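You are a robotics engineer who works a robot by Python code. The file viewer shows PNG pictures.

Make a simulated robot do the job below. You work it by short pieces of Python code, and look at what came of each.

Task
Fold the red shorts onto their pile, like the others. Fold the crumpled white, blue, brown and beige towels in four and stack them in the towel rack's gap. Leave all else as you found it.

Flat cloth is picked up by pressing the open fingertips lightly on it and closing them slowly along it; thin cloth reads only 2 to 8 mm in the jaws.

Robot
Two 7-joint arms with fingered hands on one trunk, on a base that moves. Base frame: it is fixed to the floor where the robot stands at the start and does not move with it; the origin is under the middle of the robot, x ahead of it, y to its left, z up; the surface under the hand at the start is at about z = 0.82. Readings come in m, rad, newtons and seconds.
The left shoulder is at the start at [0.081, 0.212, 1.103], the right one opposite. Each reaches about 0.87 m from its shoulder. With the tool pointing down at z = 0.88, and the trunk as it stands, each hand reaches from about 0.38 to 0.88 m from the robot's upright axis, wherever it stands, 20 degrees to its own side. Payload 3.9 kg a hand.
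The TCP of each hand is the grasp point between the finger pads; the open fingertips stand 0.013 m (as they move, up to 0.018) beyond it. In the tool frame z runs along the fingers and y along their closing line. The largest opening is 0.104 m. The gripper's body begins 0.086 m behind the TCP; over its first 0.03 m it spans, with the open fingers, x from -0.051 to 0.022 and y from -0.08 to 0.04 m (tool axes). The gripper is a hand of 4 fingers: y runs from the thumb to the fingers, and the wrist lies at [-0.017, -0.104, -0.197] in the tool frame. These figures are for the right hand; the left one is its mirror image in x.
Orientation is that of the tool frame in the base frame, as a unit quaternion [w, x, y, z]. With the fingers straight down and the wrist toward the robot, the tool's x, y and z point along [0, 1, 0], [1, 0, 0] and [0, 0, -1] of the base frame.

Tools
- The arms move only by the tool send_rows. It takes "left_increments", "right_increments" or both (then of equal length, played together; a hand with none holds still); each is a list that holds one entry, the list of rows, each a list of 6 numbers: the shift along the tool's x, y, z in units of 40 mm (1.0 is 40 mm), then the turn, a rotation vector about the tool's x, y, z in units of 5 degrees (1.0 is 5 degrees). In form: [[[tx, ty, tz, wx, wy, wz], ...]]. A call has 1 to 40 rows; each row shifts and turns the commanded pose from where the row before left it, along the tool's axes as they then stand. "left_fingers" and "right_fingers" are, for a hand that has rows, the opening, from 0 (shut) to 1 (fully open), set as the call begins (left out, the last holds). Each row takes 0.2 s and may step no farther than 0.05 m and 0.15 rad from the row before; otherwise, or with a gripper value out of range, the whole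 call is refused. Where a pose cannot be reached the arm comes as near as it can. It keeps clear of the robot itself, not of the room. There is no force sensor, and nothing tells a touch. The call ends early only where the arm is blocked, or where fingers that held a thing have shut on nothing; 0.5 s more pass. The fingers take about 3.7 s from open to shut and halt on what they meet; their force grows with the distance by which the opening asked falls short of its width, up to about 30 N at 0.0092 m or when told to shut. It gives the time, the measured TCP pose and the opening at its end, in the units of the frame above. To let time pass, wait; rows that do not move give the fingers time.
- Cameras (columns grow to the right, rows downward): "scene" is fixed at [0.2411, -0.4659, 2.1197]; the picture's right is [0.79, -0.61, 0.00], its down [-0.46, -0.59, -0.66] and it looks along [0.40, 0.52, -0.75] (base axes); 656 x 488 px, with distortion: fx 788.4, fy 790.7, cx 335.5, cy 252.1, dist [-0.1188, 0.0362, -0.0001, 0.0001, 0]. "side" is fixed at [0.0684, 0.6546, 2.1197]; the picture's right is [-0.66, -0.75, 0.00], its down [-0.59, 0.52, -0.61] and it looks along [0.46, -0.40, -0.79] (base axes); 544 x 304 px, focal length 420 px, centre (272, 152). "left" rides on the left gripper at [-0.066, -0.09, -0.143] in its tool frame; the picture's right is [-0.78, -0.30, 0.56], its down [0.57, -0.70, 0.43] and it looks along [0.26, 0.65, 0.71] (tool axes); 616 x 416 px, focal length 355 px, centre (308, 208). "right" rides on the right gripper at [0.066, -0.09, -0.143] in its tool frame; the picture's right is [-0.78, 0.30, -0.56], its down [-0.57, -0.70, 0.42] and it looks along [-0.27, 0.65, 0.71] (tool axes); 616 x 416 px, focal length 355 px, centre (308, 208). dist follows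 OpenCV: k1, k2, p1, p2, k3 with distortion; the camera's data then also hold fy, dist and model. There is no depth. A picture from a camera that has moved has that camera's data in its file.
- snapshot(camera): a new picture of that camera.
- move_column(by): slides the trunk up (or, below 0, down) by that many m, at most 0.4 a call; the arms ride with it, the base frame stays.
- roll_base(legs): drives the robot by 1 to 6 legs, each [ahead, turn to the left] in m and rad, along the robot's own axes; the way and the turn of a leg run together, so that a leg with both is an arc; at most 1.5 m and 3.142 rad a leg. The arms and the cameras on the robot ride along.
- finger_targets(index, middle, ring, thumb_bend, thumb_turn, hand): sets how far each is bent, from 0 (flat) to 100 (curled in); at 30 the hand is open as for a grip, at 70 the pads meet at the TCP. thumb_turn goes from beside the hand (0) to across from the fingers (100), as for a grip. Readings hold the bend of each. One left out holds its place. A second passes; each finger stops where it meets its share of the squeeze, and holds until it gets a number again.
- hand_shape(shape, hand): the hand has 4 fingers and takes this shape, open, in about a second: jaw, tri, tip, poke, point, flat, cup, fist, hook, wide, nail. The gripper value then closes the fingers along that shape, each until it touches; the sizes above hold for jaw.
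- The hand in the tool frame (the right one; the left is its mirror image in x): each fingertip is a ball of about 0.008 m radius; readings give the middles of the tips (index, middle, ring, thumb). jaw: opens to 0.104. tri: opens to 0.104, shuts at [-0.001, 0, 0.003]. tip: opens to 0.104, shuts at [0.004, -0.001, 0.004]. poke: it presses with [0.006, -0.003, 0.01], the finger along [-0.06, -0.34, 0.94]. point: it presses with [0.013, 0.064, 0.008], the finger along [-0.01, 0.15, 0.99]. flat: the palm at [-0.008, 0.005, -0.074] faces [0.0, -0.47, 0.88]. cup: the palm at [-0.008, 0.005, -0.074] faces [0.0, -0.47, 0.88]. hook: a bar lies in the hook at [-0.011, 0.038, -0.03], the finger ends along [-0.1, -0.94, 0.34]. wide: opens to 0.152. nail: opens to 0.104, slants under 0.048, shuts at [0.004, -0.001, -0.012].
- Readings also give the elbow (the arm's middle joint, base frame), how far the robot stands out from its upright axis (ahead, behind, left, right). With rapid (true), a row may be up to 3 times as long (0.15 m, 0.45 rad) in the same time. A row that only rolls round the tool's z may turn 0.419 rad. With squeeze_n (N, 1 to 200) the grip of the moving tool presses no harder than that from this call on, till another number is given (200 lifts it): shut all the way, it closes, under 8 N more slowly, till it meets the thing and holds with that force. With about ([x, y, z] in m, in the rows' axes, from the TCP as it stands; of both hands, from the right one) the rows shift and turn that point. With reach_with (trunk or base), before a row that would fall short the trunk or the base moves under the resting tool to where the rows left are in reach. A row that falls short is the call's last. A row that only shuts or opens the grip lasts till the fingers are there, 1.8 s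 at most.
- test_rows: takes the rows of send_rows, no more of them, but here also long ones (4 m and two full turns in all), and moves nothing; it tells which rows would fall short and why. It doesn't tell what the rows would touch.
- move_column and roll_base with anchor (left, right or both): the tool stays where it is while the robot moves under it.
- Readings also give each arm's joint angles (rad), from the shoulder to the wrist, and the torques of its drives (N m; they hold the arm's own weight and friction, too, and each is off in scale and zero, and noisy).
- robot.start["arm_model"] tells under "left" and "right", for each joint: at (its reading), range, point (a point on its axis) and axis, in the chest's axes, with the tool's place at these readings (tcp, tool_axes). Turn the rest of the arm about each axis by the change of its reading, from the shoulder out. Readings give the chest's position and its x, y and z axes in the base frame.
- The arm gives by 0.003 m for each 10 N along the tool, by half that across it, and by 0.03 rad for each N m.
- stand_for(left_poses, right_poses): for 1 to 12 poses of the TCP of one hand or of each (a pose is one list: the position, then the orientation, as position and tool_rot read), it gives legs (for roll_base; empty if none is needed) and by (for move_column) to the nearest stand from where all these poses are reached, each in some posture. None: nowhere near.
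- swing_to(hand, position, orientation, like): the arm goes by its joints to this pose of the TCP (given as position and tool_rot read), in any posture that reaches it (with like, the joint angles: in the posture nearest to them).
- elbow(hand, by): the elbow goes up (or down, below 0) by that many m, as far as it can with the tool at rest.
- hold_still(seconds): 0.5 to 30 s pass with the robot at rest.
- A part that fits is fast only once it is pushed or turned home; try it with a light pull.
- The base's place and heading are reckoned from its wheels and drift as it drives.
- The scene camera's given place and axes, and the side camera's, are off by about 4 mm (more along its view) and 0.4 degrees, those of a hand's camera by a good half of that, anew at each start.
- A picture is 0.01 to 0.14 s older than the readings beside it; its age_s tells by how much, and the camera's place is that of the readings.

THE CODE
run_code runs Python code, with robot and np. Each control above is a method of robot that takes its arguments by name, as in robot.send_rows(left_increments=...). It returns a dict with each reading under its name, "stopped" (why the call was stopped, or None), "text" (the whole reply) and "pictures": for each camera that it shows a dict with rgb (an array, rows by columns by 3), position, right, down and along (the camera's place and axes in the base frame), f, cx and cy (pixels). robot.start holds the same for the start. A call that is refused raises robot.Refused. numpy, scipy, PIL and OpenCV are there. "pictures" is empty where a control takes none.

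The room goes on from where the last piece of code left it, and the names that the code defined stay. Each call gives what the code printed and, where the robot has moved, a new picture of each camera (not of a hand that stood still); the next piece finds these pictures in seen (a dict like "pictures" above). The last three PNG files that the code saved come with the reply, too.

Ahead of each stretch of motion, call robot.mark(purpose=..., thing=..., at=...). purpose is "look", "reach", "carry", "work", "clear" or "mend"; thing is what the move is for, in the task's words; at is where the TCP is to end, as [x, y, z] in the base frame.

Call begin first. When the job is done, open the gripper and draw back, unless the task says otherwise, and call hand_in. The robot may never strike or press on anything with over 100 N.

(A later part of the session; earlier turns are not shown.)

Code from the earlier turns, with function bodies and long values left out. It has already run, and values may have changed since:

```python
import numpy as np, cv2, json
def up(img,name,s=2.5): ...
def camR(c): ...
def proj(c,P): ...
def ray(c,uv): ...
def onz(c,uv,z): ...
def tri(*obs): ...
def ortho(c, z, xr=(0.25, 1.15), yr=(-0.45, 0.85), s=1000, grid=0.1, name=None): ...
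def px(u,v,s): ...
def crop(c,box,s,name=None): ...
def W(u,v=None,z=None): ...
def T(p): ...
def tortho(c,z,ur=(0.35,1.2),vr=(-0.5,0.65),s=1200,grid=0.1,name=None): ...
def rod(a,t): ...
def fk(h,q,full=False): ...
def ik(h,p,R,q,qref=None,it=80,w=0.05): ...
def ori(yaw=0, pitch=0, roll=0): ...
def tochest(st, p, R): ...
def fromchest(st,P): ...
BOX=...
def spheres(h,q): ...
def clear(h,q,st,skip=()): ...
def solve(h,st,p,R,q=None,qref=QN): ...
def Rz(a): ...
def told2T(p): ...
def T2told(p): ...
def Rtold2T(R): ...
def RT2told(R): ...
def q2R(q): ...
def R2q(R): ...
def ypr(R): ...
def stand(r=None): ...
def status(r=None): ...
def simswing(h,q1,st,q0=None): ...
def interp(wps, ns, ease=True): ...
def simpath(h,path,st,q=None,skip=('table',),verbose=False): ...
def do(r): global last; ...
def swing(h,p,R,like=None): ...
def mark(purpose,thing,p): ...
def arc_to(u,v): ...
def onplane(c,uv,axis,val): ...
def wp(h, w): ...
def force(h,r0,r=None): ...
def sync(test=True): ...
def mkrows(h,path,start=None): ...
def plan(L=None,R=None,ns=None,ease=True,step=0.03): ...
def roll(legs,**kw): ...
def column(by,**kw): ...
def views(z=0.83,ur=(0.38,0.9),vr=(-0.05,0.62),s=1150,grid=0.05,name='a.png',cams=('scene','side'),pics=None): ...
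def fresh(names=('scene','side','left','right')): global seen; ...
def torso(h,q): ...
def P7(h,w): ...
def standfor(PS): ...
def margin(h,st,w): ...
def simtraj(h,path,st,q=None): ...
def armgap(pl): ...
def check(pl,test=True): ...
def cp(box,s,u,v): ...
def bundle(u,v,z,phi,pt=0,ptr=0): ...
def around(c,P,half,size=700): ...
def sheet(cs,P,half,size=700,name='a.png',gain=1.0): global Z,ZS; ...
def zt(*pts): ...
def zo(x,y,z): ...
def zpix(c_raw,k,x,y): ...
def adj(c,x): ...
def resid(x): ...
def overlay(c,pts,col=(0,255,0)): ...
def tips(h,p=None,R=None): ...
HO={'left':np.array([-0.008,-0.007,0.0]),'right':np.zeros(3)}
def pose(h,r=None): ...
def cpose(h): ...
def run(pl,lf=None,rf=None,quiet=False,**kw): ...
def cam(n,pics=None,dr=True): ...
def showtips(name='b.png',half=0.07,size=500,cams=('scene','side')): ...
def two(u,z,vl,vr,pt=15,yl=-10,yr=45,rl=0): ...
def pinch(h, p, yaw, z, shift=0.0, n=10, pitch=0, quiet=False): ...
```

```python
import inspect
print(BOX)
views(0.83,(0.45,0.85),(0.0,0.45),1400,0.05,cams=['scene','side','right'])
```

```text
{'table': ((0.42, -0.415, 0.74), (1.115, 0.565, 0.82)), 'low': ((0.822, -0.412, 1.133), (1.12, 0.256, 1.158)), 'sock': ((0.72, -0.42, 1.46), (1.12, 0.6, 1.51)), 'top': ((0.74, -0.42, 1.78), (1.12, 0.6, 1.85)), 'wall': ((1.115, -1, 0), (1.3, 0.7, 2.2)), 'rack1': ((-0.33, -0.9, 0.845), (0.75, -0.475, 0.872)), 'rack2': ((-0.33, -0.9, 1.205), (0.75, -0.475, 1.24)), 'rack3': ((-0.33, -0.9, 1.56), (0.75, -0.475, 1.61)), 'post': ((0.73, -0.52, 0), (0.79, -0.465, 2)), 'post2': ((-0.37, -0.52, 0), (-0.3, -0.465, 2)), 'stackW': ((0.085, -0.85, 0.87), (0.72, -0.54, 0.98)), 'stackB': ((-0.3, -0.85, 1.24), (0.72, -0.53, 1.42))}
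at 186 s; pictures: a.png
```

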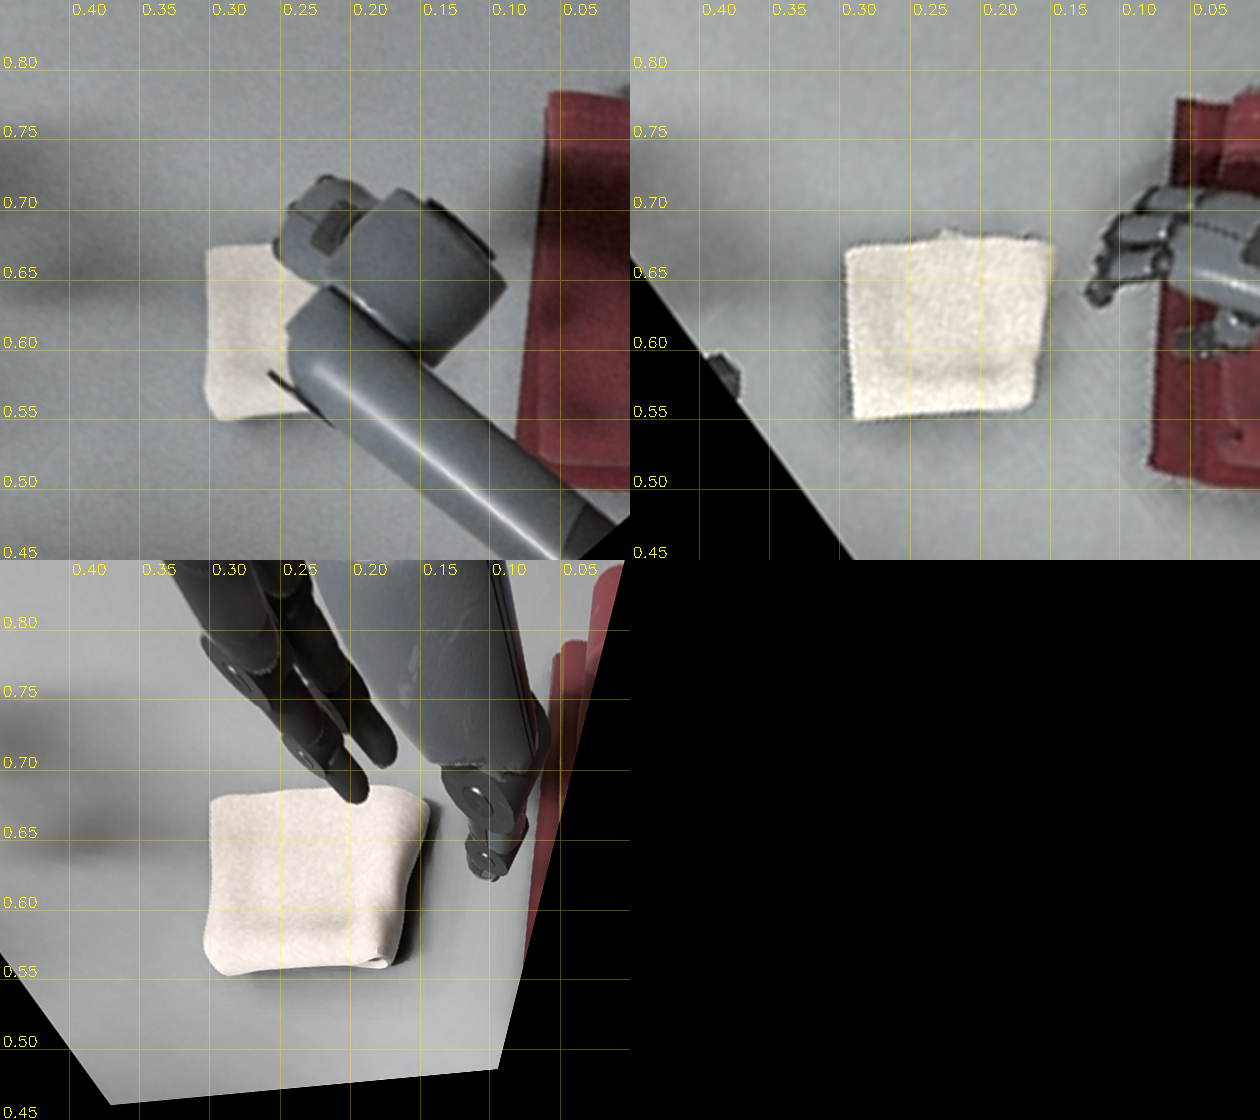

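```python
from PIL import Image
cl,cr=cam('left'),cam('right')
P=np.array([0.61,0.225,0.83])
sheet([cl,cr,cam('scene'),cam('side')],P,0.12,size=650)
im=np.concatenate([cl['rgb'],cr['rgb']],axis=1)
Image.fromarray(im).save('b.png')
```

```text
at 186 s; pictures: a.png, b.png
```

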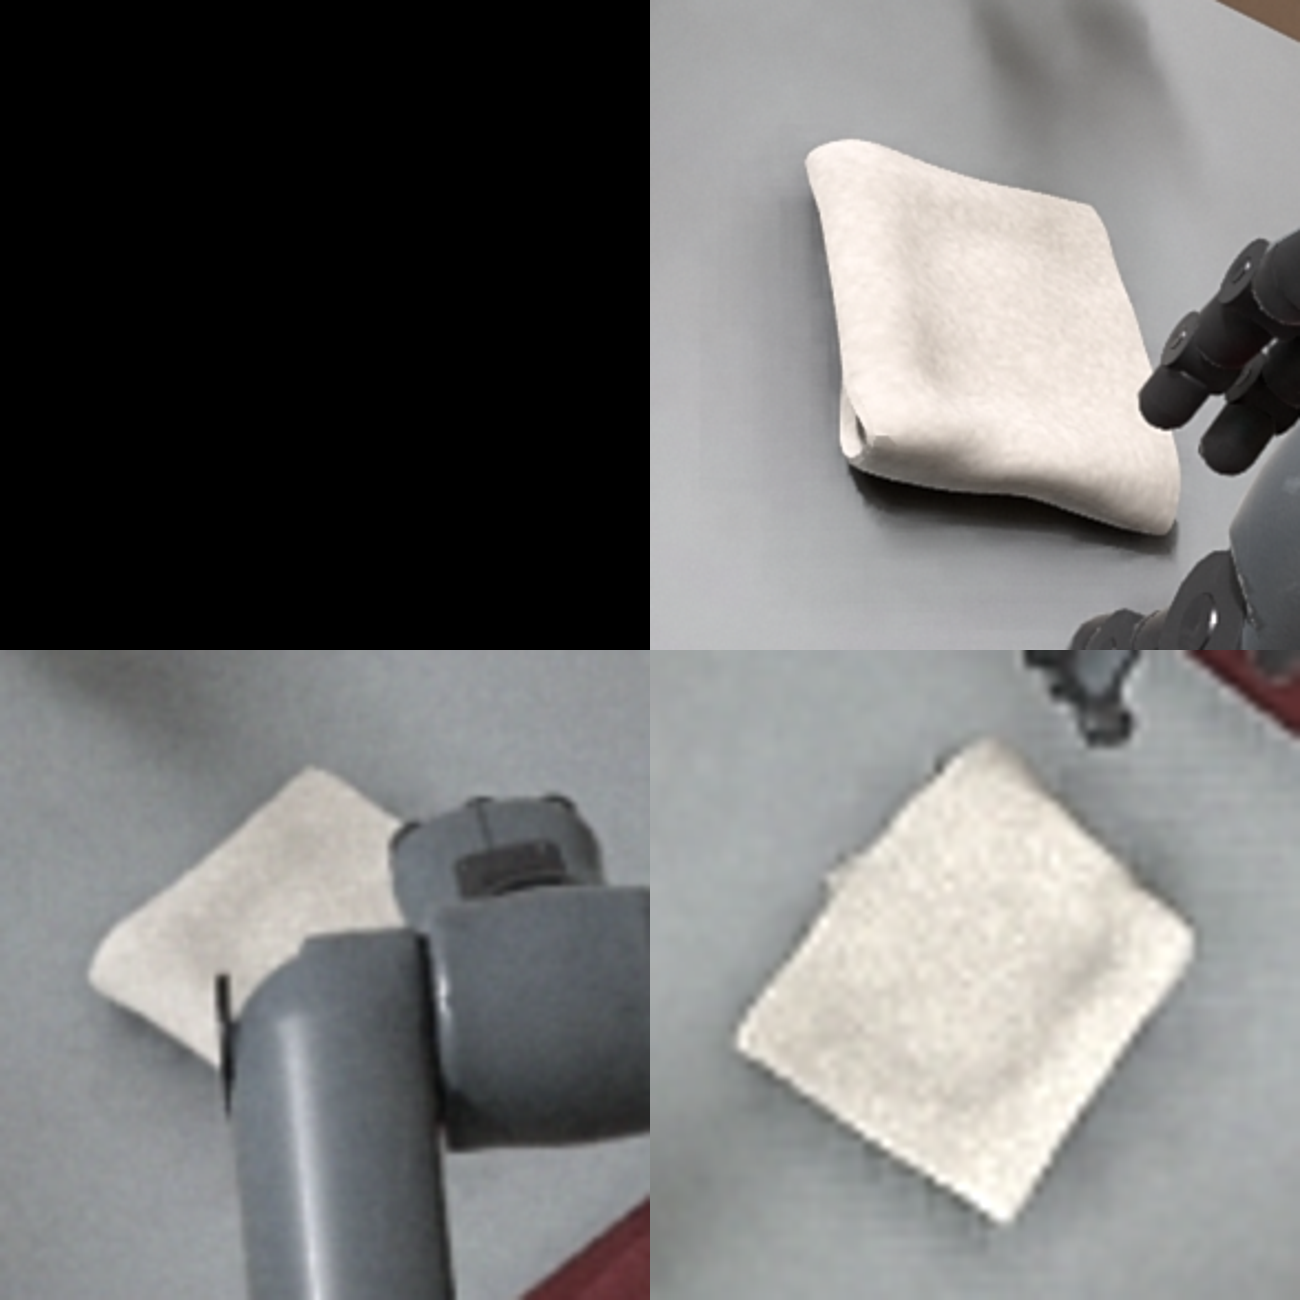

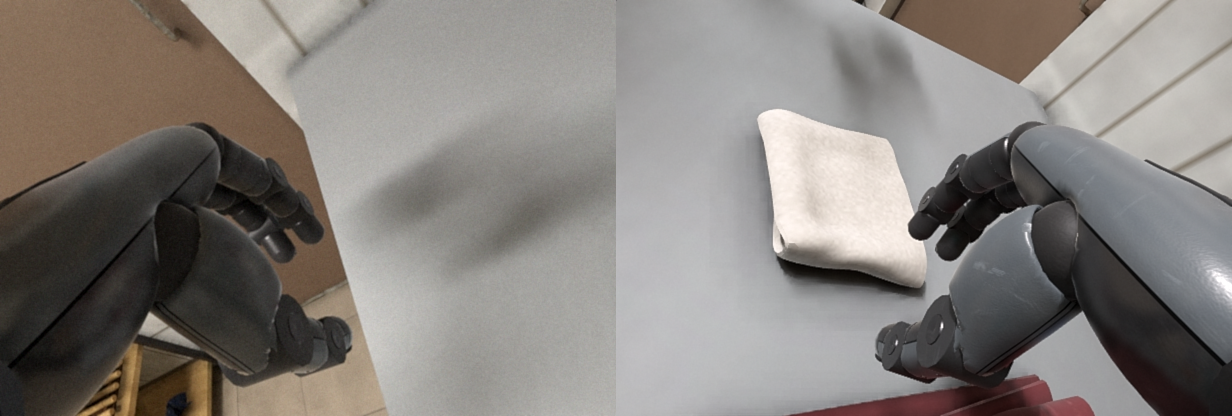

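```python
pl=plan(L=[(0.605,0.345,0.905,-60,5,0)])
ok=check(pl)
print(ok)
if ok:
    mark('reach','white towel',(0.605,0.345,0.905))
    run(pl)
    fresh(['left','right','scene','side'])
    cl,cr=cam('left'),cam('right')
    sheet([cl,cr],np.array([0.61,0.24,0.83]),0.11,size=750)
```

```text
left 12 rows; max step 0.020 0.123 [ 1.27  1.06 -1.99  1.6  -0.11  0.2   1.43] err 0.0001 clr 0.226 ('low', 19, 11)
arm gap 0.127 11 [20, 20]
every row is in reach

True
t 188.9 stopped None
  left [0.605 0.345 0.905] err [-0.1 -0.1  0.1] ypr [-60.    4.8   0.3] w 0.0421 bend [54, 54, 54, 53] q [ 1.3  1.1 -2.   1.6 -0.   0.2  1.4] clr 0.223 low
at 189 s; pictures: scene, left, side, a.png
```

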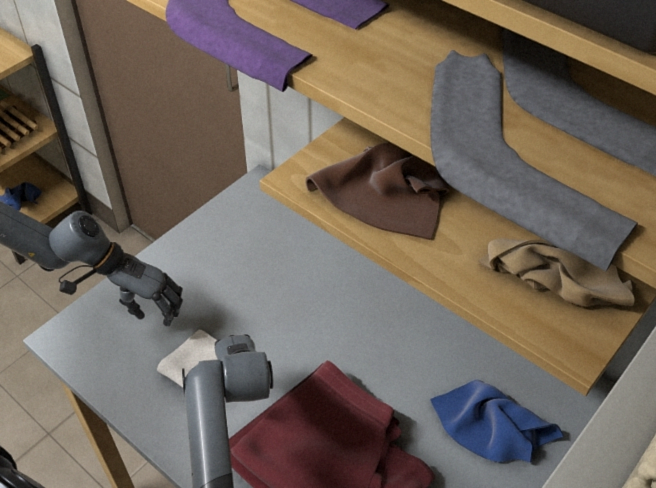

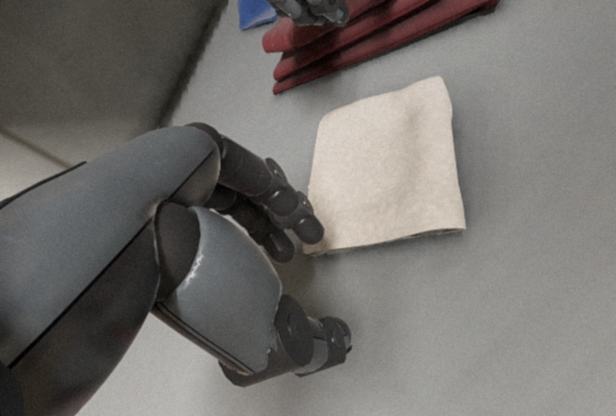

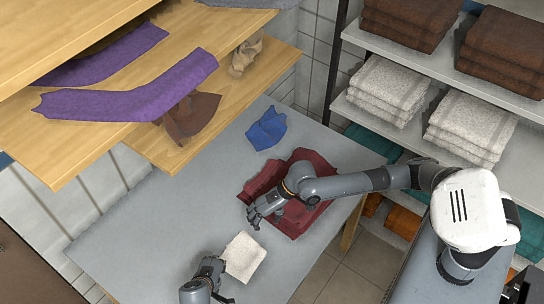

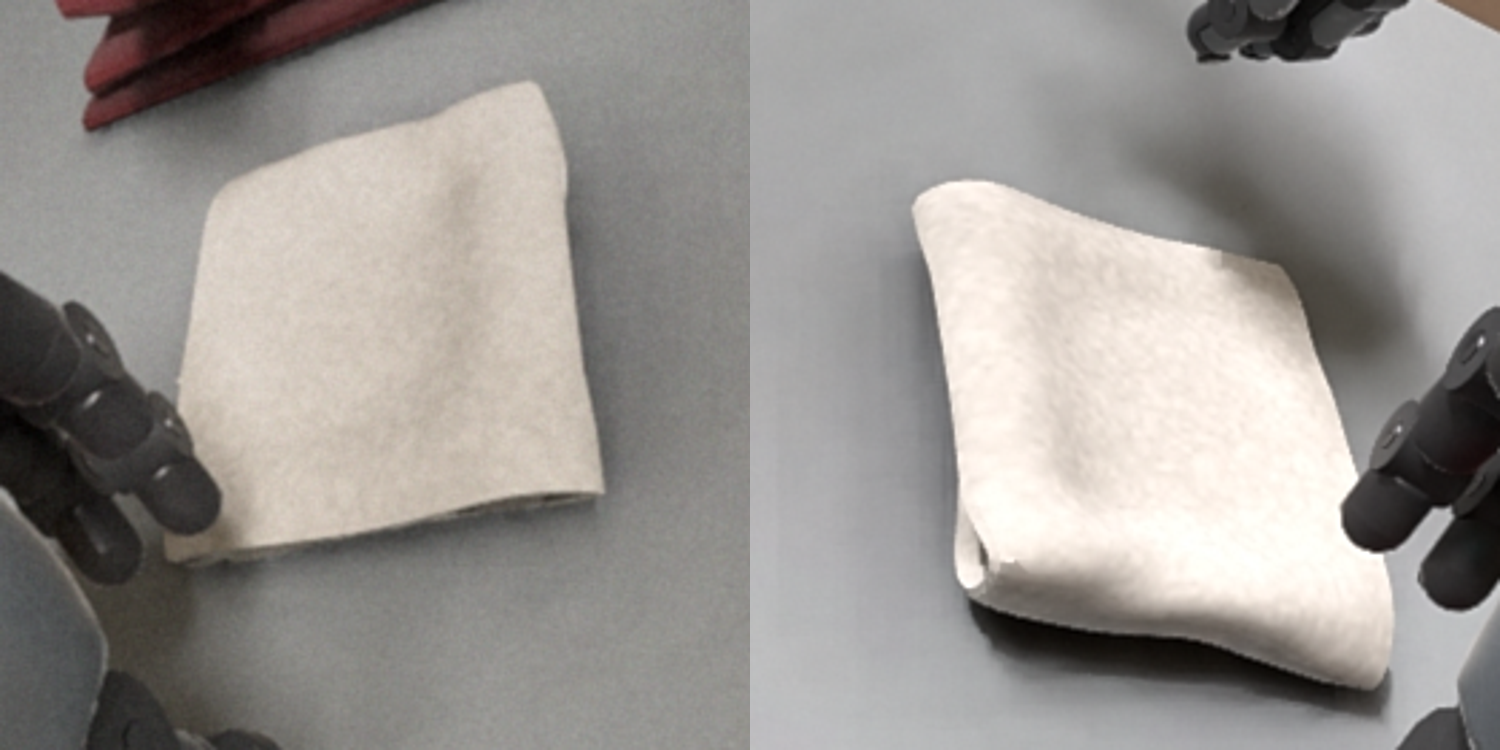

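```python
views(0.828,(0.50,0.74),(0.08,0.36),2200,0.02,cams=['scene','side','left','right'])
print(HO, tips('left'))
```

```text
{'left': array([-0.008, -0.007,  0.   ]), 'right': array([0., 0., 0.])} [[0.611 0.316 0.904]
 [0.629 0.326 0.904]
 [0.647 0.335 0.907]
 [0.591 0.369 0.899]]
at 189 s; pictures: a.png
```

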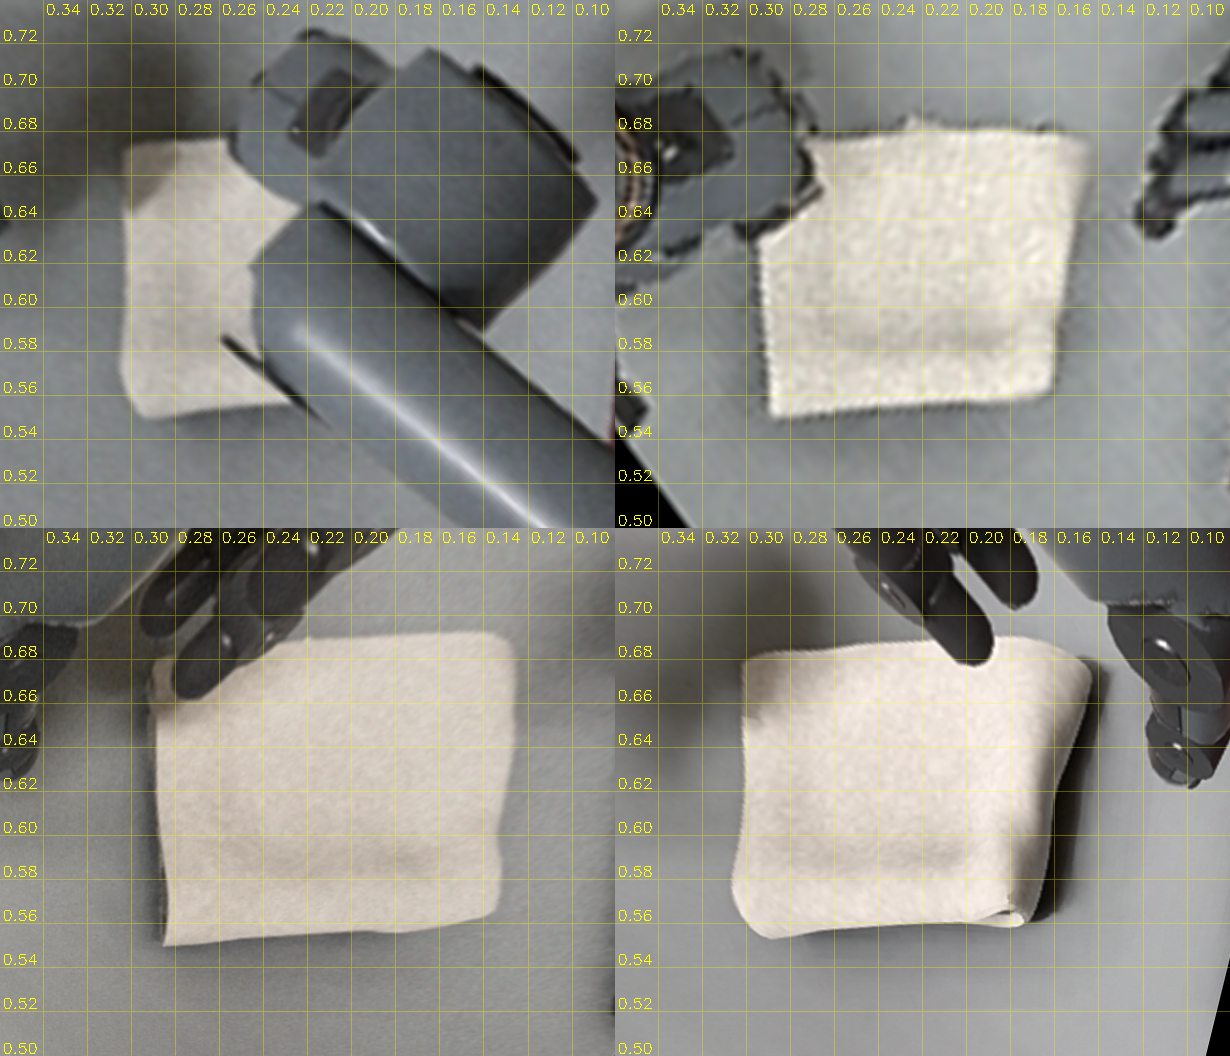

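```python
print(pinch('left',(0.607,0.283),-87,0.8355,0.017,9,5))
pl=plan(L=[(0.607,0.288,0.862,-87,5,0),(0.607,0.283,0.8355,-87,5,0)],R=[(0.59,0.02,0.94,62,5,0),(0.585,-0.01,0.945,65,5,0)])
ok=check(pl)
if ok:
    mark('reach','white towel',(0.607,0.283,0.8355))
    run(pl,lf=0.33,rf=0.38)
    fresh(['left','right'])
    cl,cr=cam('left'),cam('right')
    sheet([cl,cr],np.array([0.61,0.27,0.83]),0.08,size=700)
```

```text
([(np.float64(0.607088971125613), np.float64(0.2813023297909172), 0.8355, -87, 5), (np.float64(0.60788971125613), np.float64(0.26602329790917223), 0.8355, -87, 5), (np.float64(0.60788971125613), np.float64(0.26602329790917223), 0.8355, -87, 5)], [1, 6, 2])
left 7 rows; max step 0.017 0.128 [ 1.21  0.67 -2.04  1.13 -0.06  0.59  1.13] err 0.0 clr 0.208 ('low', 15, 4)
right 7 rows; max step 0.024 0.031 [ 0.17  1.07 -0.41  1.96  1.44 -0.93 -0.63] err 0.0 clr 0.157 ('rack2', 5, 6)
arm gap 0.133 0 [20, 20]
every row is in reach

t 190.8 stopped None
  left [0.607 0.283 0.841] err [ 0.1 -0.4  5.2] ypr [-87.    5.3   0.2] w 0.0347 bend [59, 59, 57, 57] q [ 1.2  0.7 -2.   1.1 -0.1  0.6  1.2] clr 0.212 low
  right [ 0.584 -0.01   0.946] err [-1.5  0.3  1.2] ypr [65.   5.  -0.2] w 0.0378 bend [55, 54, 55, 56] q [ 0.2  1.1 -0.4  2.   1.4 -0.9 -0.6] clr 0.158 rack2
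at 191 s; pictures: scene, right, left, side, a.png
```

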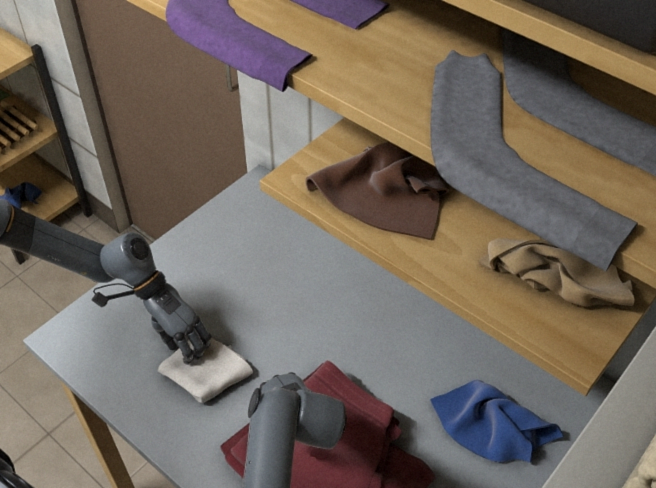

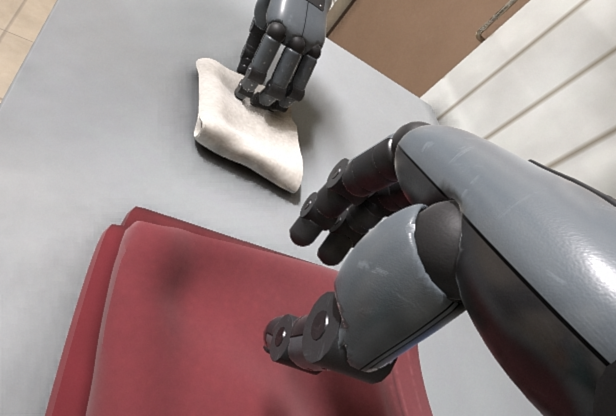

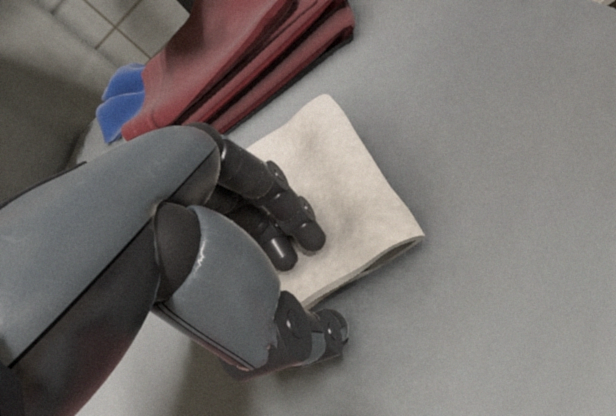

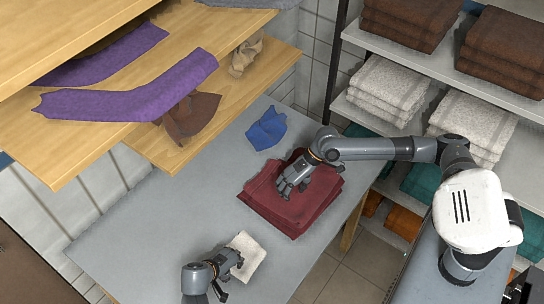

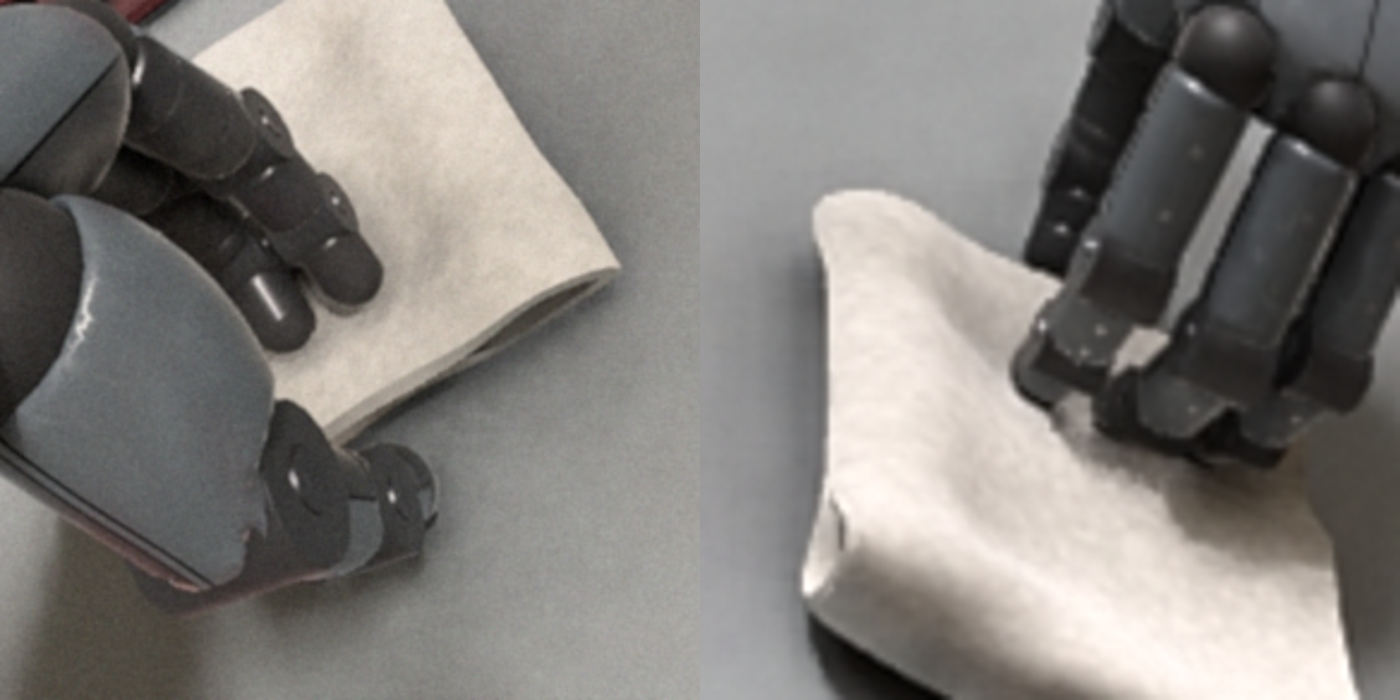

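```python
ws,ns=pinch('left',(0.607,0.283),-87,0.8365,0.017,9,5)
mark('work','white towel',(0.608,0.266,0.837))
run(plan(L=ws,ns=ns,ease=False),lf=0)
fresh(['left','right'])
cl,cr=cam('left'),cam('right')
sheet([cl,cr],np.array([0.61,0.26,0.83]),0.07,size=700)
```

```text
t 193.1 stopped None
  left [0.608 0.265 0.843] err [ 0.4 -0.9  6.4] ypr [-87.    5.3   0.3] w 0.0016 bend [71, 71, 72, 65] q [ 1.2  0.6 -2.   1.1 -0.1  0.6  1.2] clr 0.201 low
at 193 s; pictures: scene, left, side, a.png
```

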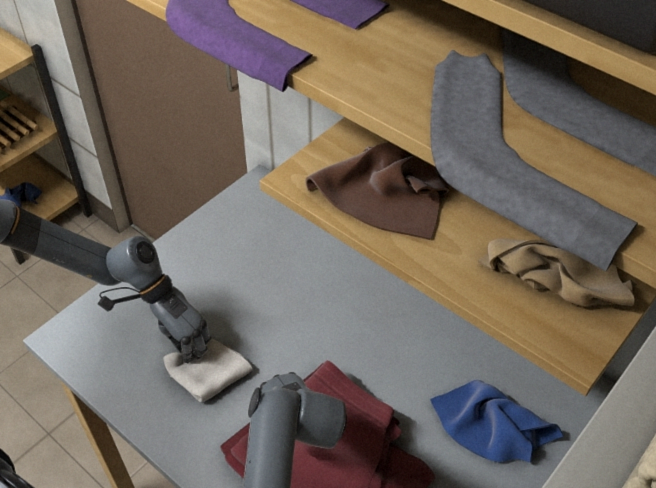

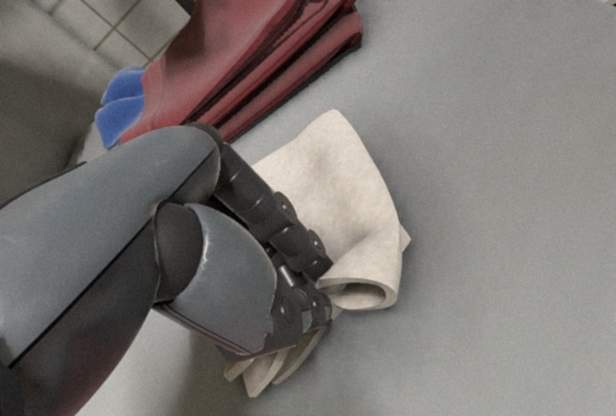

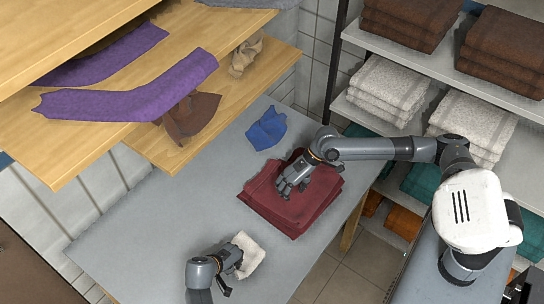

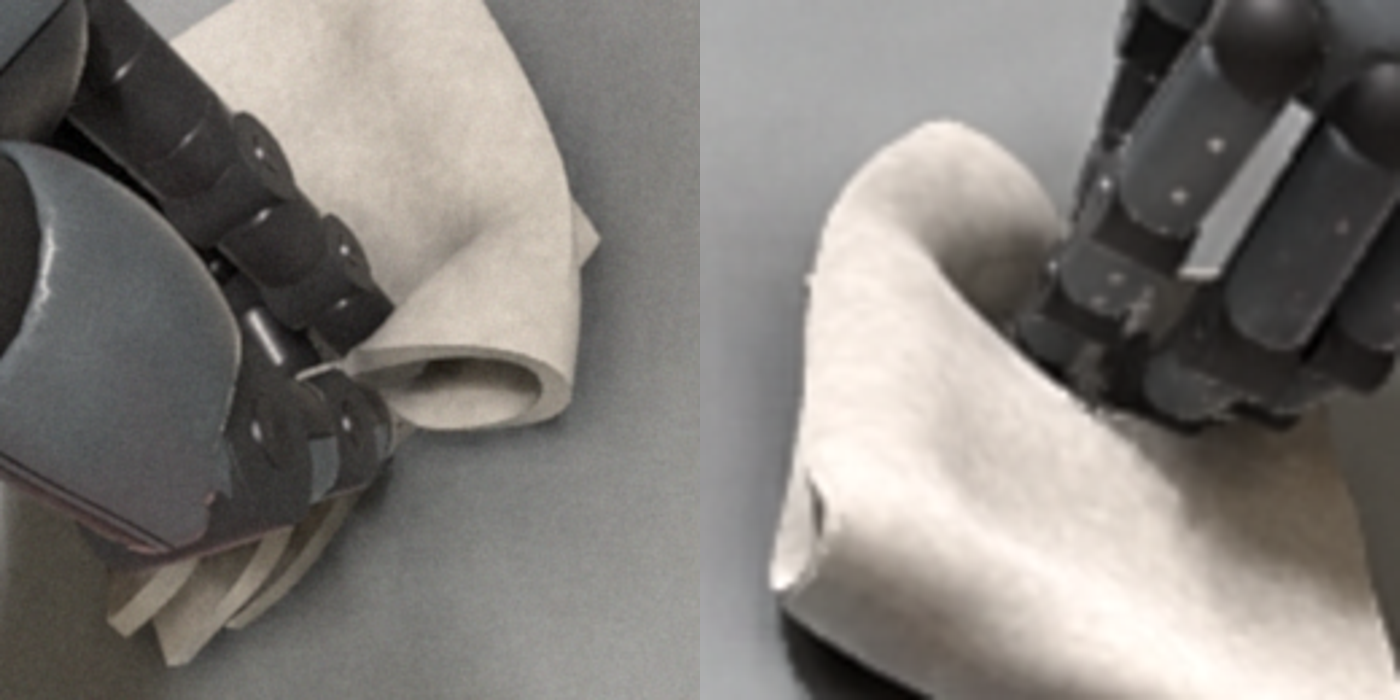

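```python
print(zo(600,238,0.826))
pl=plan(L=[(0.610,0.25,0.868,-88,3,0),(0.614,0.205,0.897,-91,0,0),(0.616,0.16,0.908,-94,0,0)],step=0.02)
if check(pl):
    mark('work','white towel',(0.616,0.16,0.908))
    run(pl)
    fresh(['left','right','scene','side'])
    views(0.826,(0.50,0.74),(0.06,0.34),2200,0.02,cams=['scene','side','left','right'])
```

```text
[0.557 0.263 0.826]
left 8 rows; max step 0.019 0.028 [ 1.46  0.43 -2.11  1.07 -0.17  0.63  1.45] err 0.0002 clr 0.134 ('low', 15, 7)
arm gap 0.072 7 [20, 20]
every row is in reach

t 195.5 stopped None
  left [0.616 0.16  0.908] err [ 0.3 -0.5 -0.4] ypr [-93.8  -0.1  -0.1] w 0.0 bend [70, 71, 72, 67] q [ 1.5  0.4 -2.1  1.  -0.2  0.7  1.5] clr 0.126 low
at 196 s; pictures: scene, left, side, a.png
```

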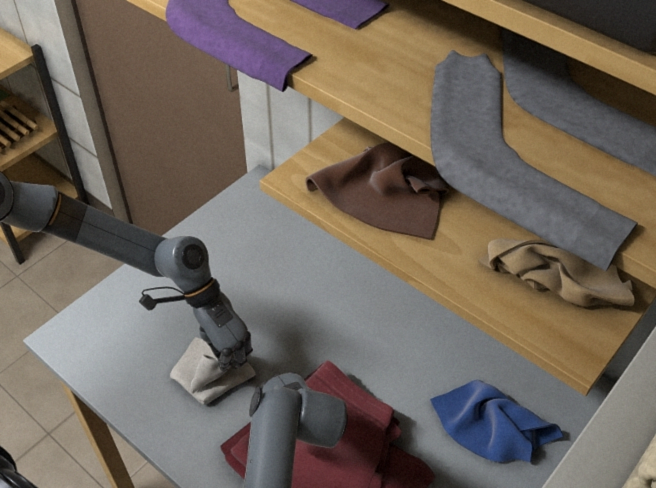

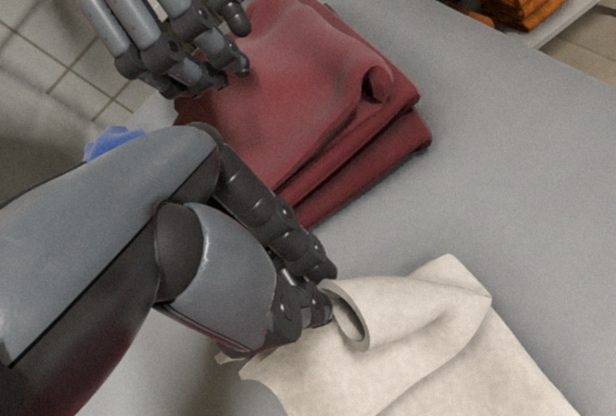

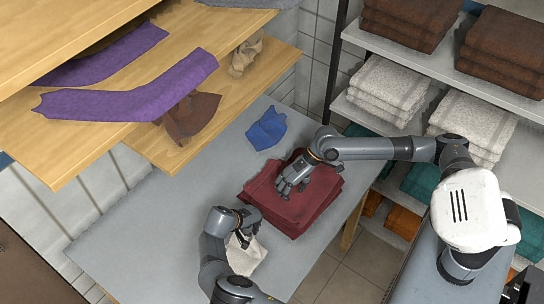

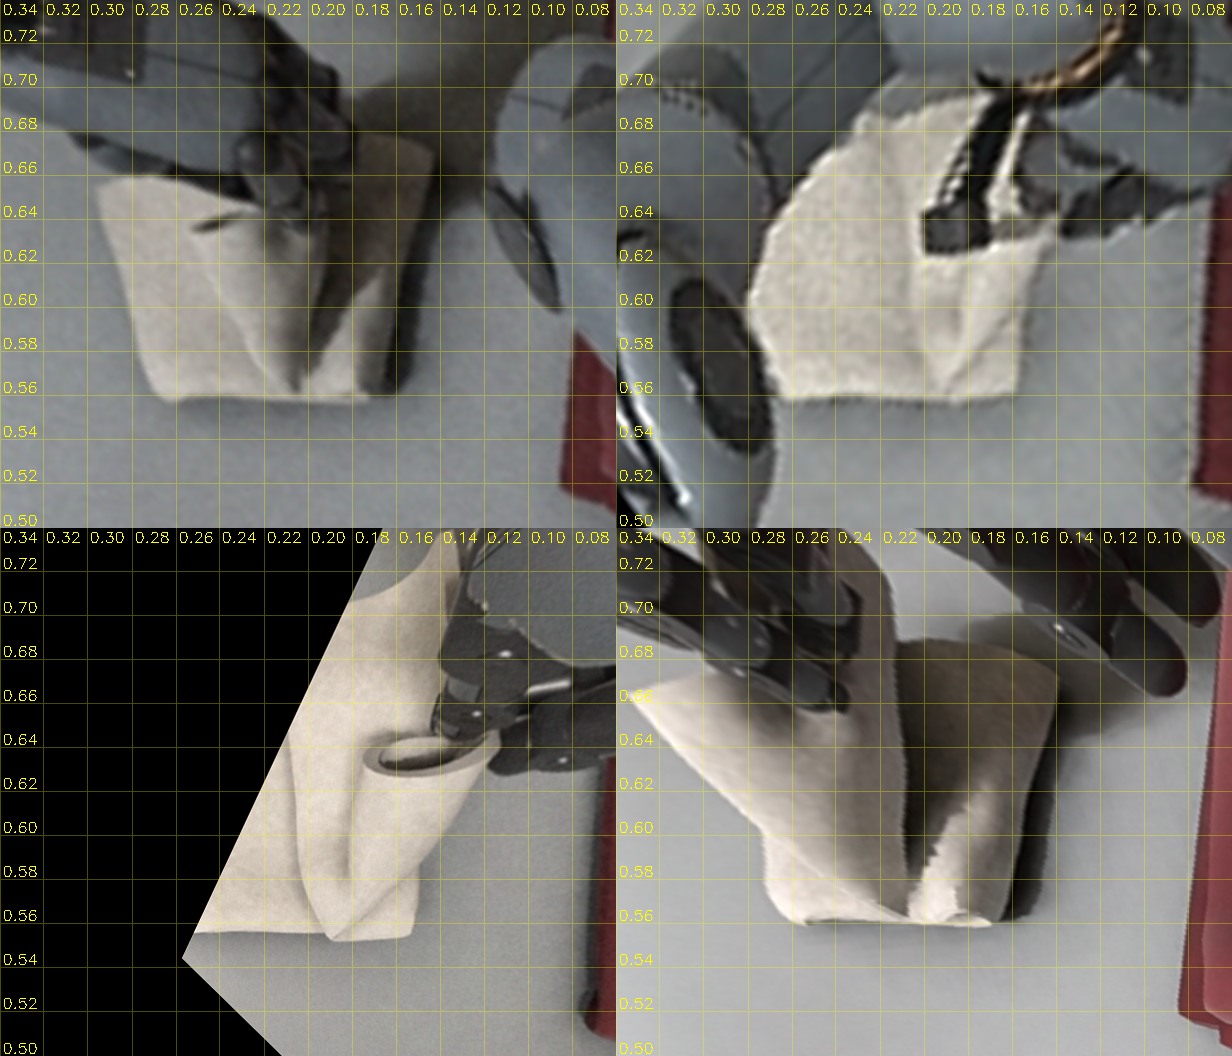

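```python
cs=[cam(n) for n in ['scene','side','left','right']]
sheet(cs,np.array([0.615,0.22,0.85]),0.11,size=700)
```

```text
at 196 s; pictures: a.png
```

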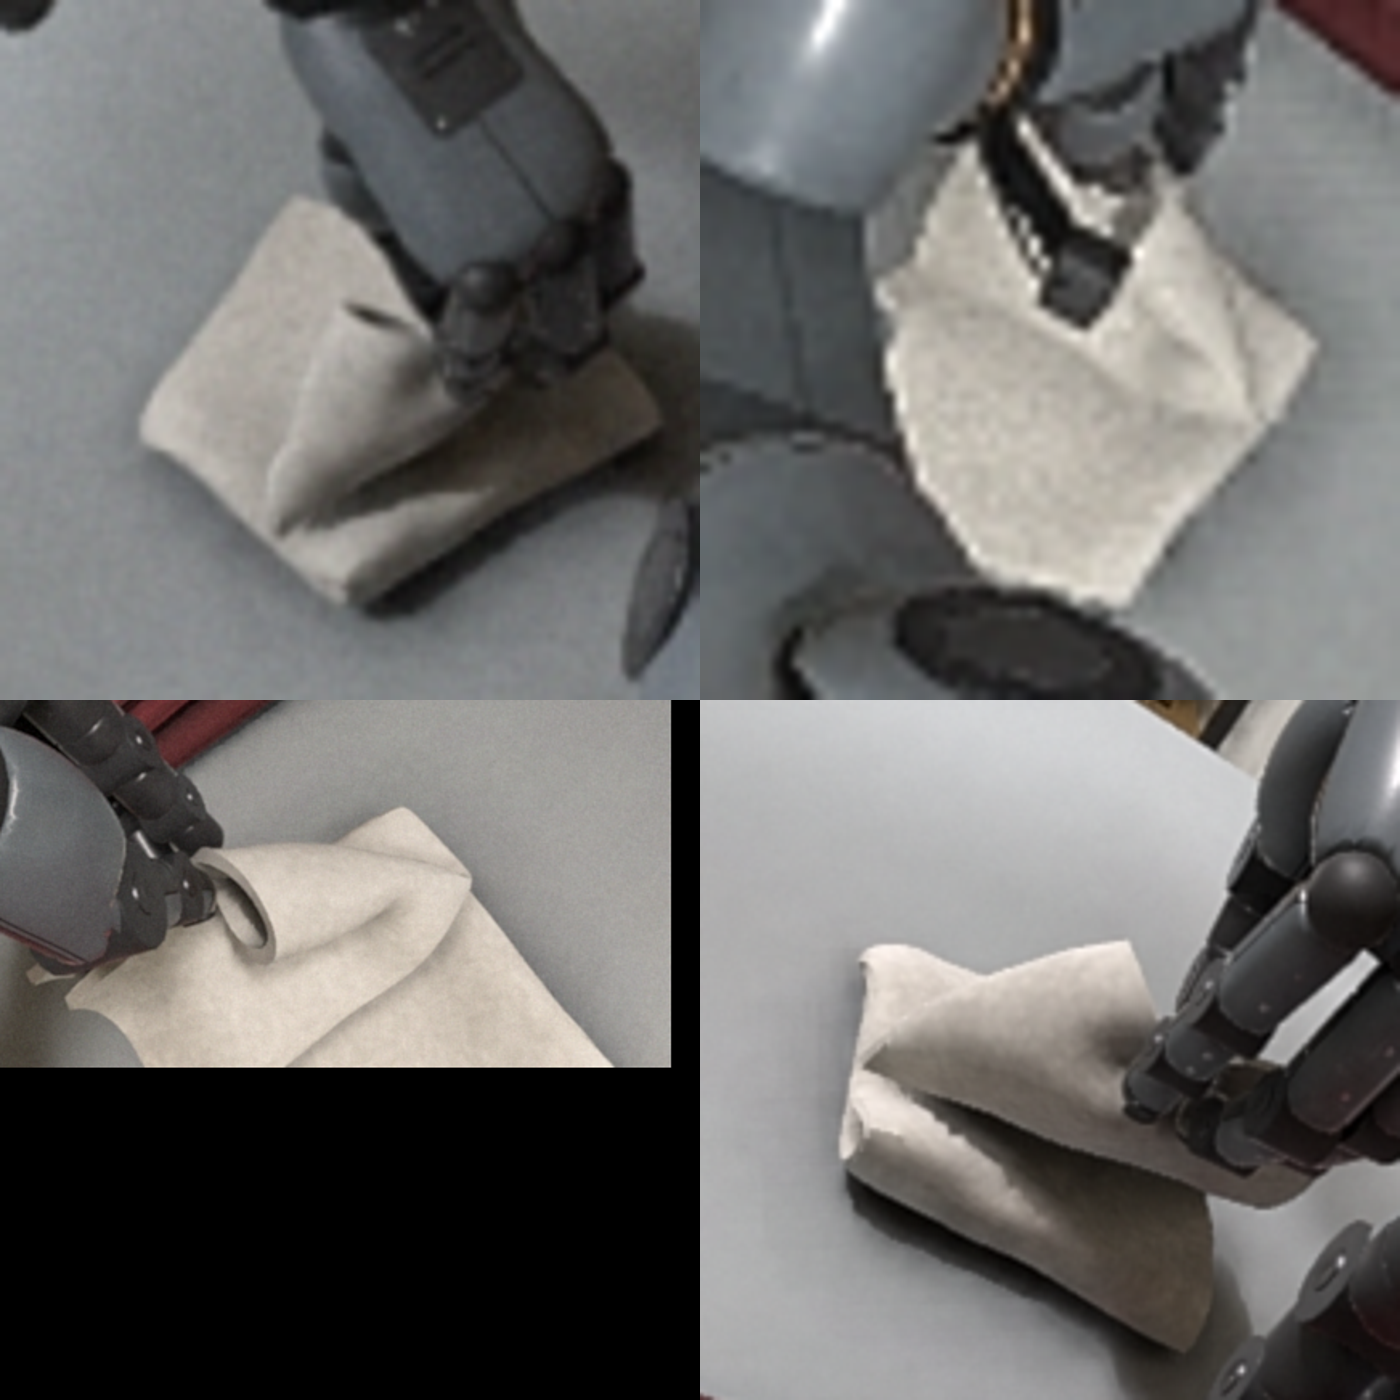

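```python
pl=plan(L=[(0.616,0.142,0.892,-92,0,0),(0.616,0.135,0.866,-90,0,0)],step=0.015)
ok=check(pl)
if ok:
    mark('mend','white towel',(0.616,0.135,0.866))
    run(pl)
    run(plan(L=[(0.616,0.135,0.868,-90,0,0),(0.616,0.14,0.915,-88,0,0)],ns=[4,4]),lf=0.28)
    fresh(['left','right','scene','side'])
    cs=[cam(n) for n in ['scene','side','left','right']]
    sheet(cs,np.array([0.615,0.21,0.84]),0.12,size=600)
```

```text
left 4 rows; max step 0.015 0.021 [ 1.37  0.31 -2.11  0.94 -0.15  0.56  1.48] err 0.0 clr 0.137 ('low', 15, 0)
arm gap 0.063 1 [20, 20]
every row is in reach

t 196.9 stopped None
  left [0.616 0.135 0.866] err [0.1 0.1 0. ] ypr [-89.9   0.2   0.1] w 0.0 bend [70, 71, 72, 67] q [ 1.4  0.3 -2.1  0.9 -0.1  0.6  1.5] clr 0.143 low
t 199.6 stopped None
  left [0.616 0.14  0.914] err [-0.1  0.1 -0.7] ypr [-88.2  -0.1   0.1] w 0.0269 bend [59, 59, 59, 60] q [ 1.5  0.4 -2.1  1.1 -0.2  0.5  1.6] clr 0.136 low
at 200 s; pictures: scene, left, side, a.png
```

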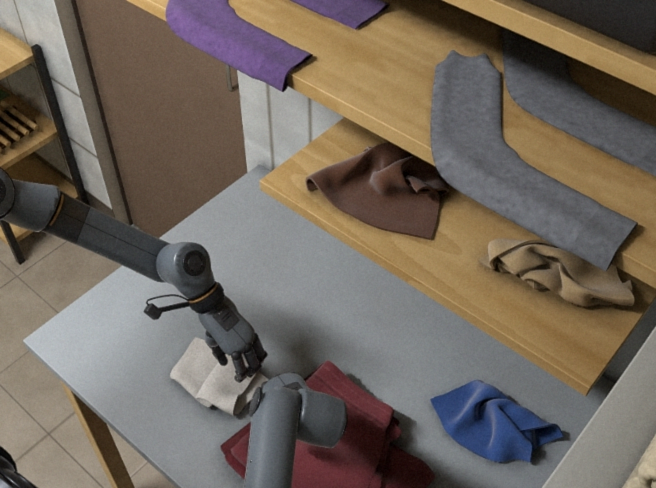

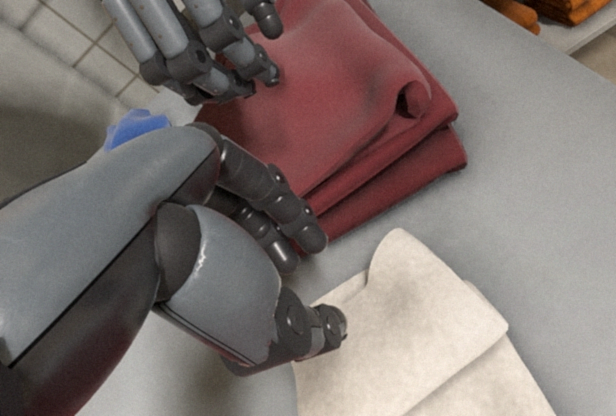

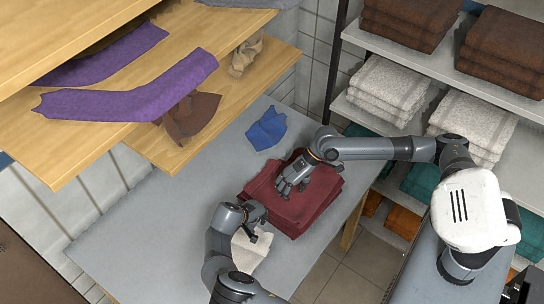

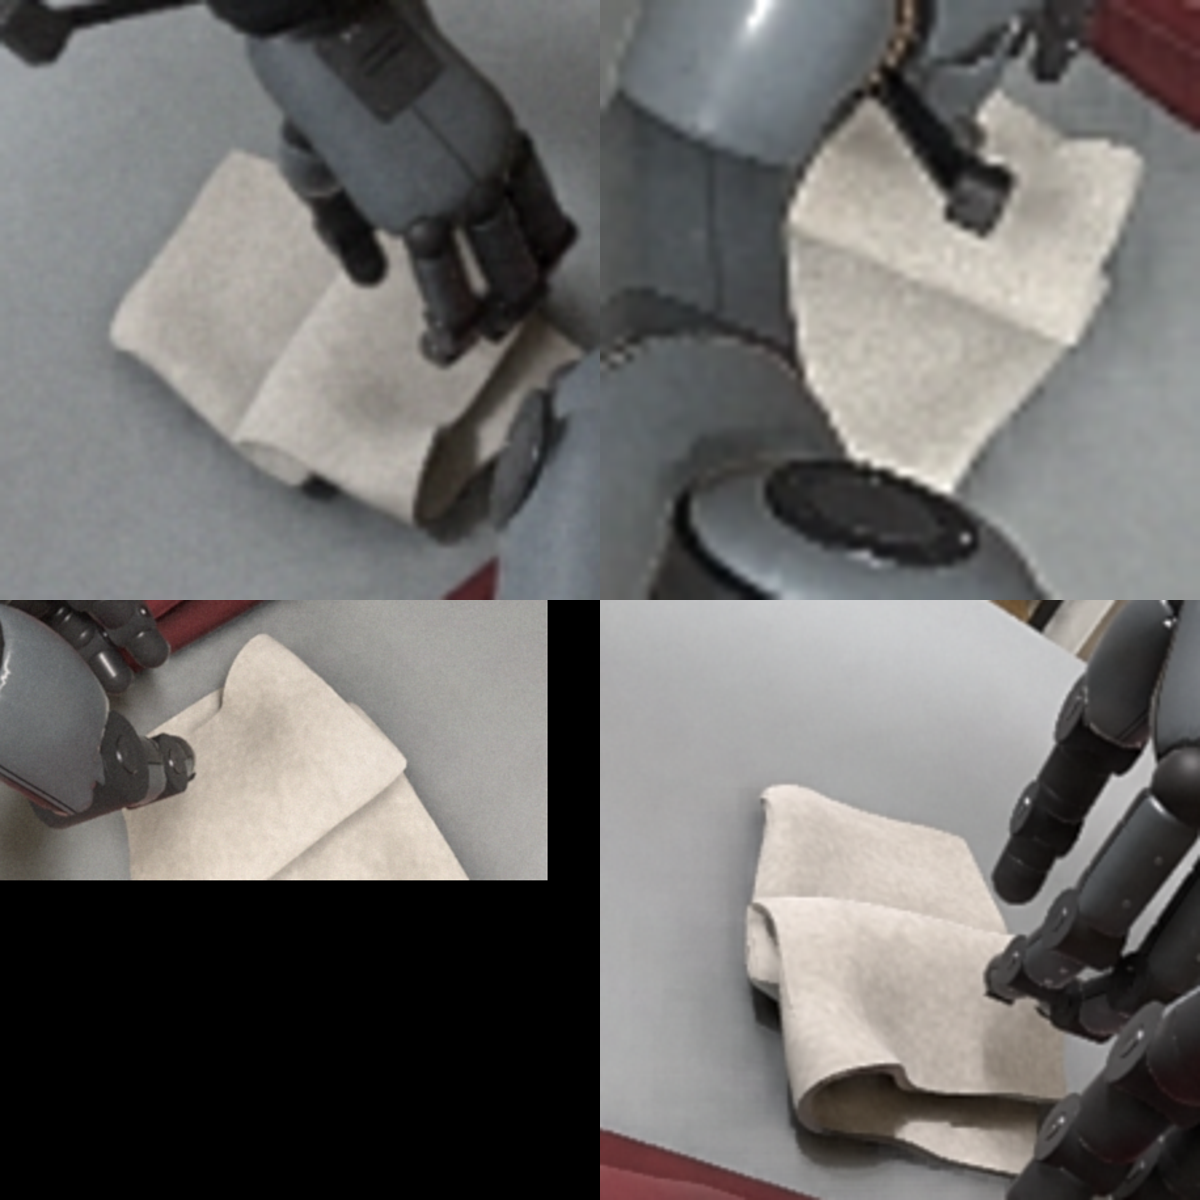

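```python
pl=plan(L=[(0.625,0.21,0.925,-55,0,0),(0.645,0.285,0.895,-15,0,0)])
if check(pl):
    mark('reach','white towel',(0.645,0.285,0.895))
    run(pl,lf=0.33)
    fresh(['left','right','scene','side'])
    cs=[cam(n) for n in ['scene','side','left','right']]
    sheet(cs,np.array([0.63,0.20,0.835]),0.12,size=700,name='b.png')
    views(0.828,(0.50,0.74),(0.06,0.34),2200,0.02,cams=['scene','side','left','right'])
```

```text
left 15 rows; max step 0.013 0.107 [ 1.66  0.63 -2.41  1.66  0.21 -0.45  2.27] err 0.0002 clr 0.149 ('low', 14, 0)
arm gap 0.057 0 [20, 20]
every row is in reach

t 203.2 stopped None
  left [0.644 0.285 0.894] err [-0.5  0.3 -0.5] ypr [-15.1   0.2  -0.1] w 0.0324 bend [57, 57, 57, 58] q [ 1.6  0.7 -2.3  1.6  0.3 -0.5  2.1] clr 0.187 low
at 203 s; pictures: scene, left, side, b.png, a.png
```

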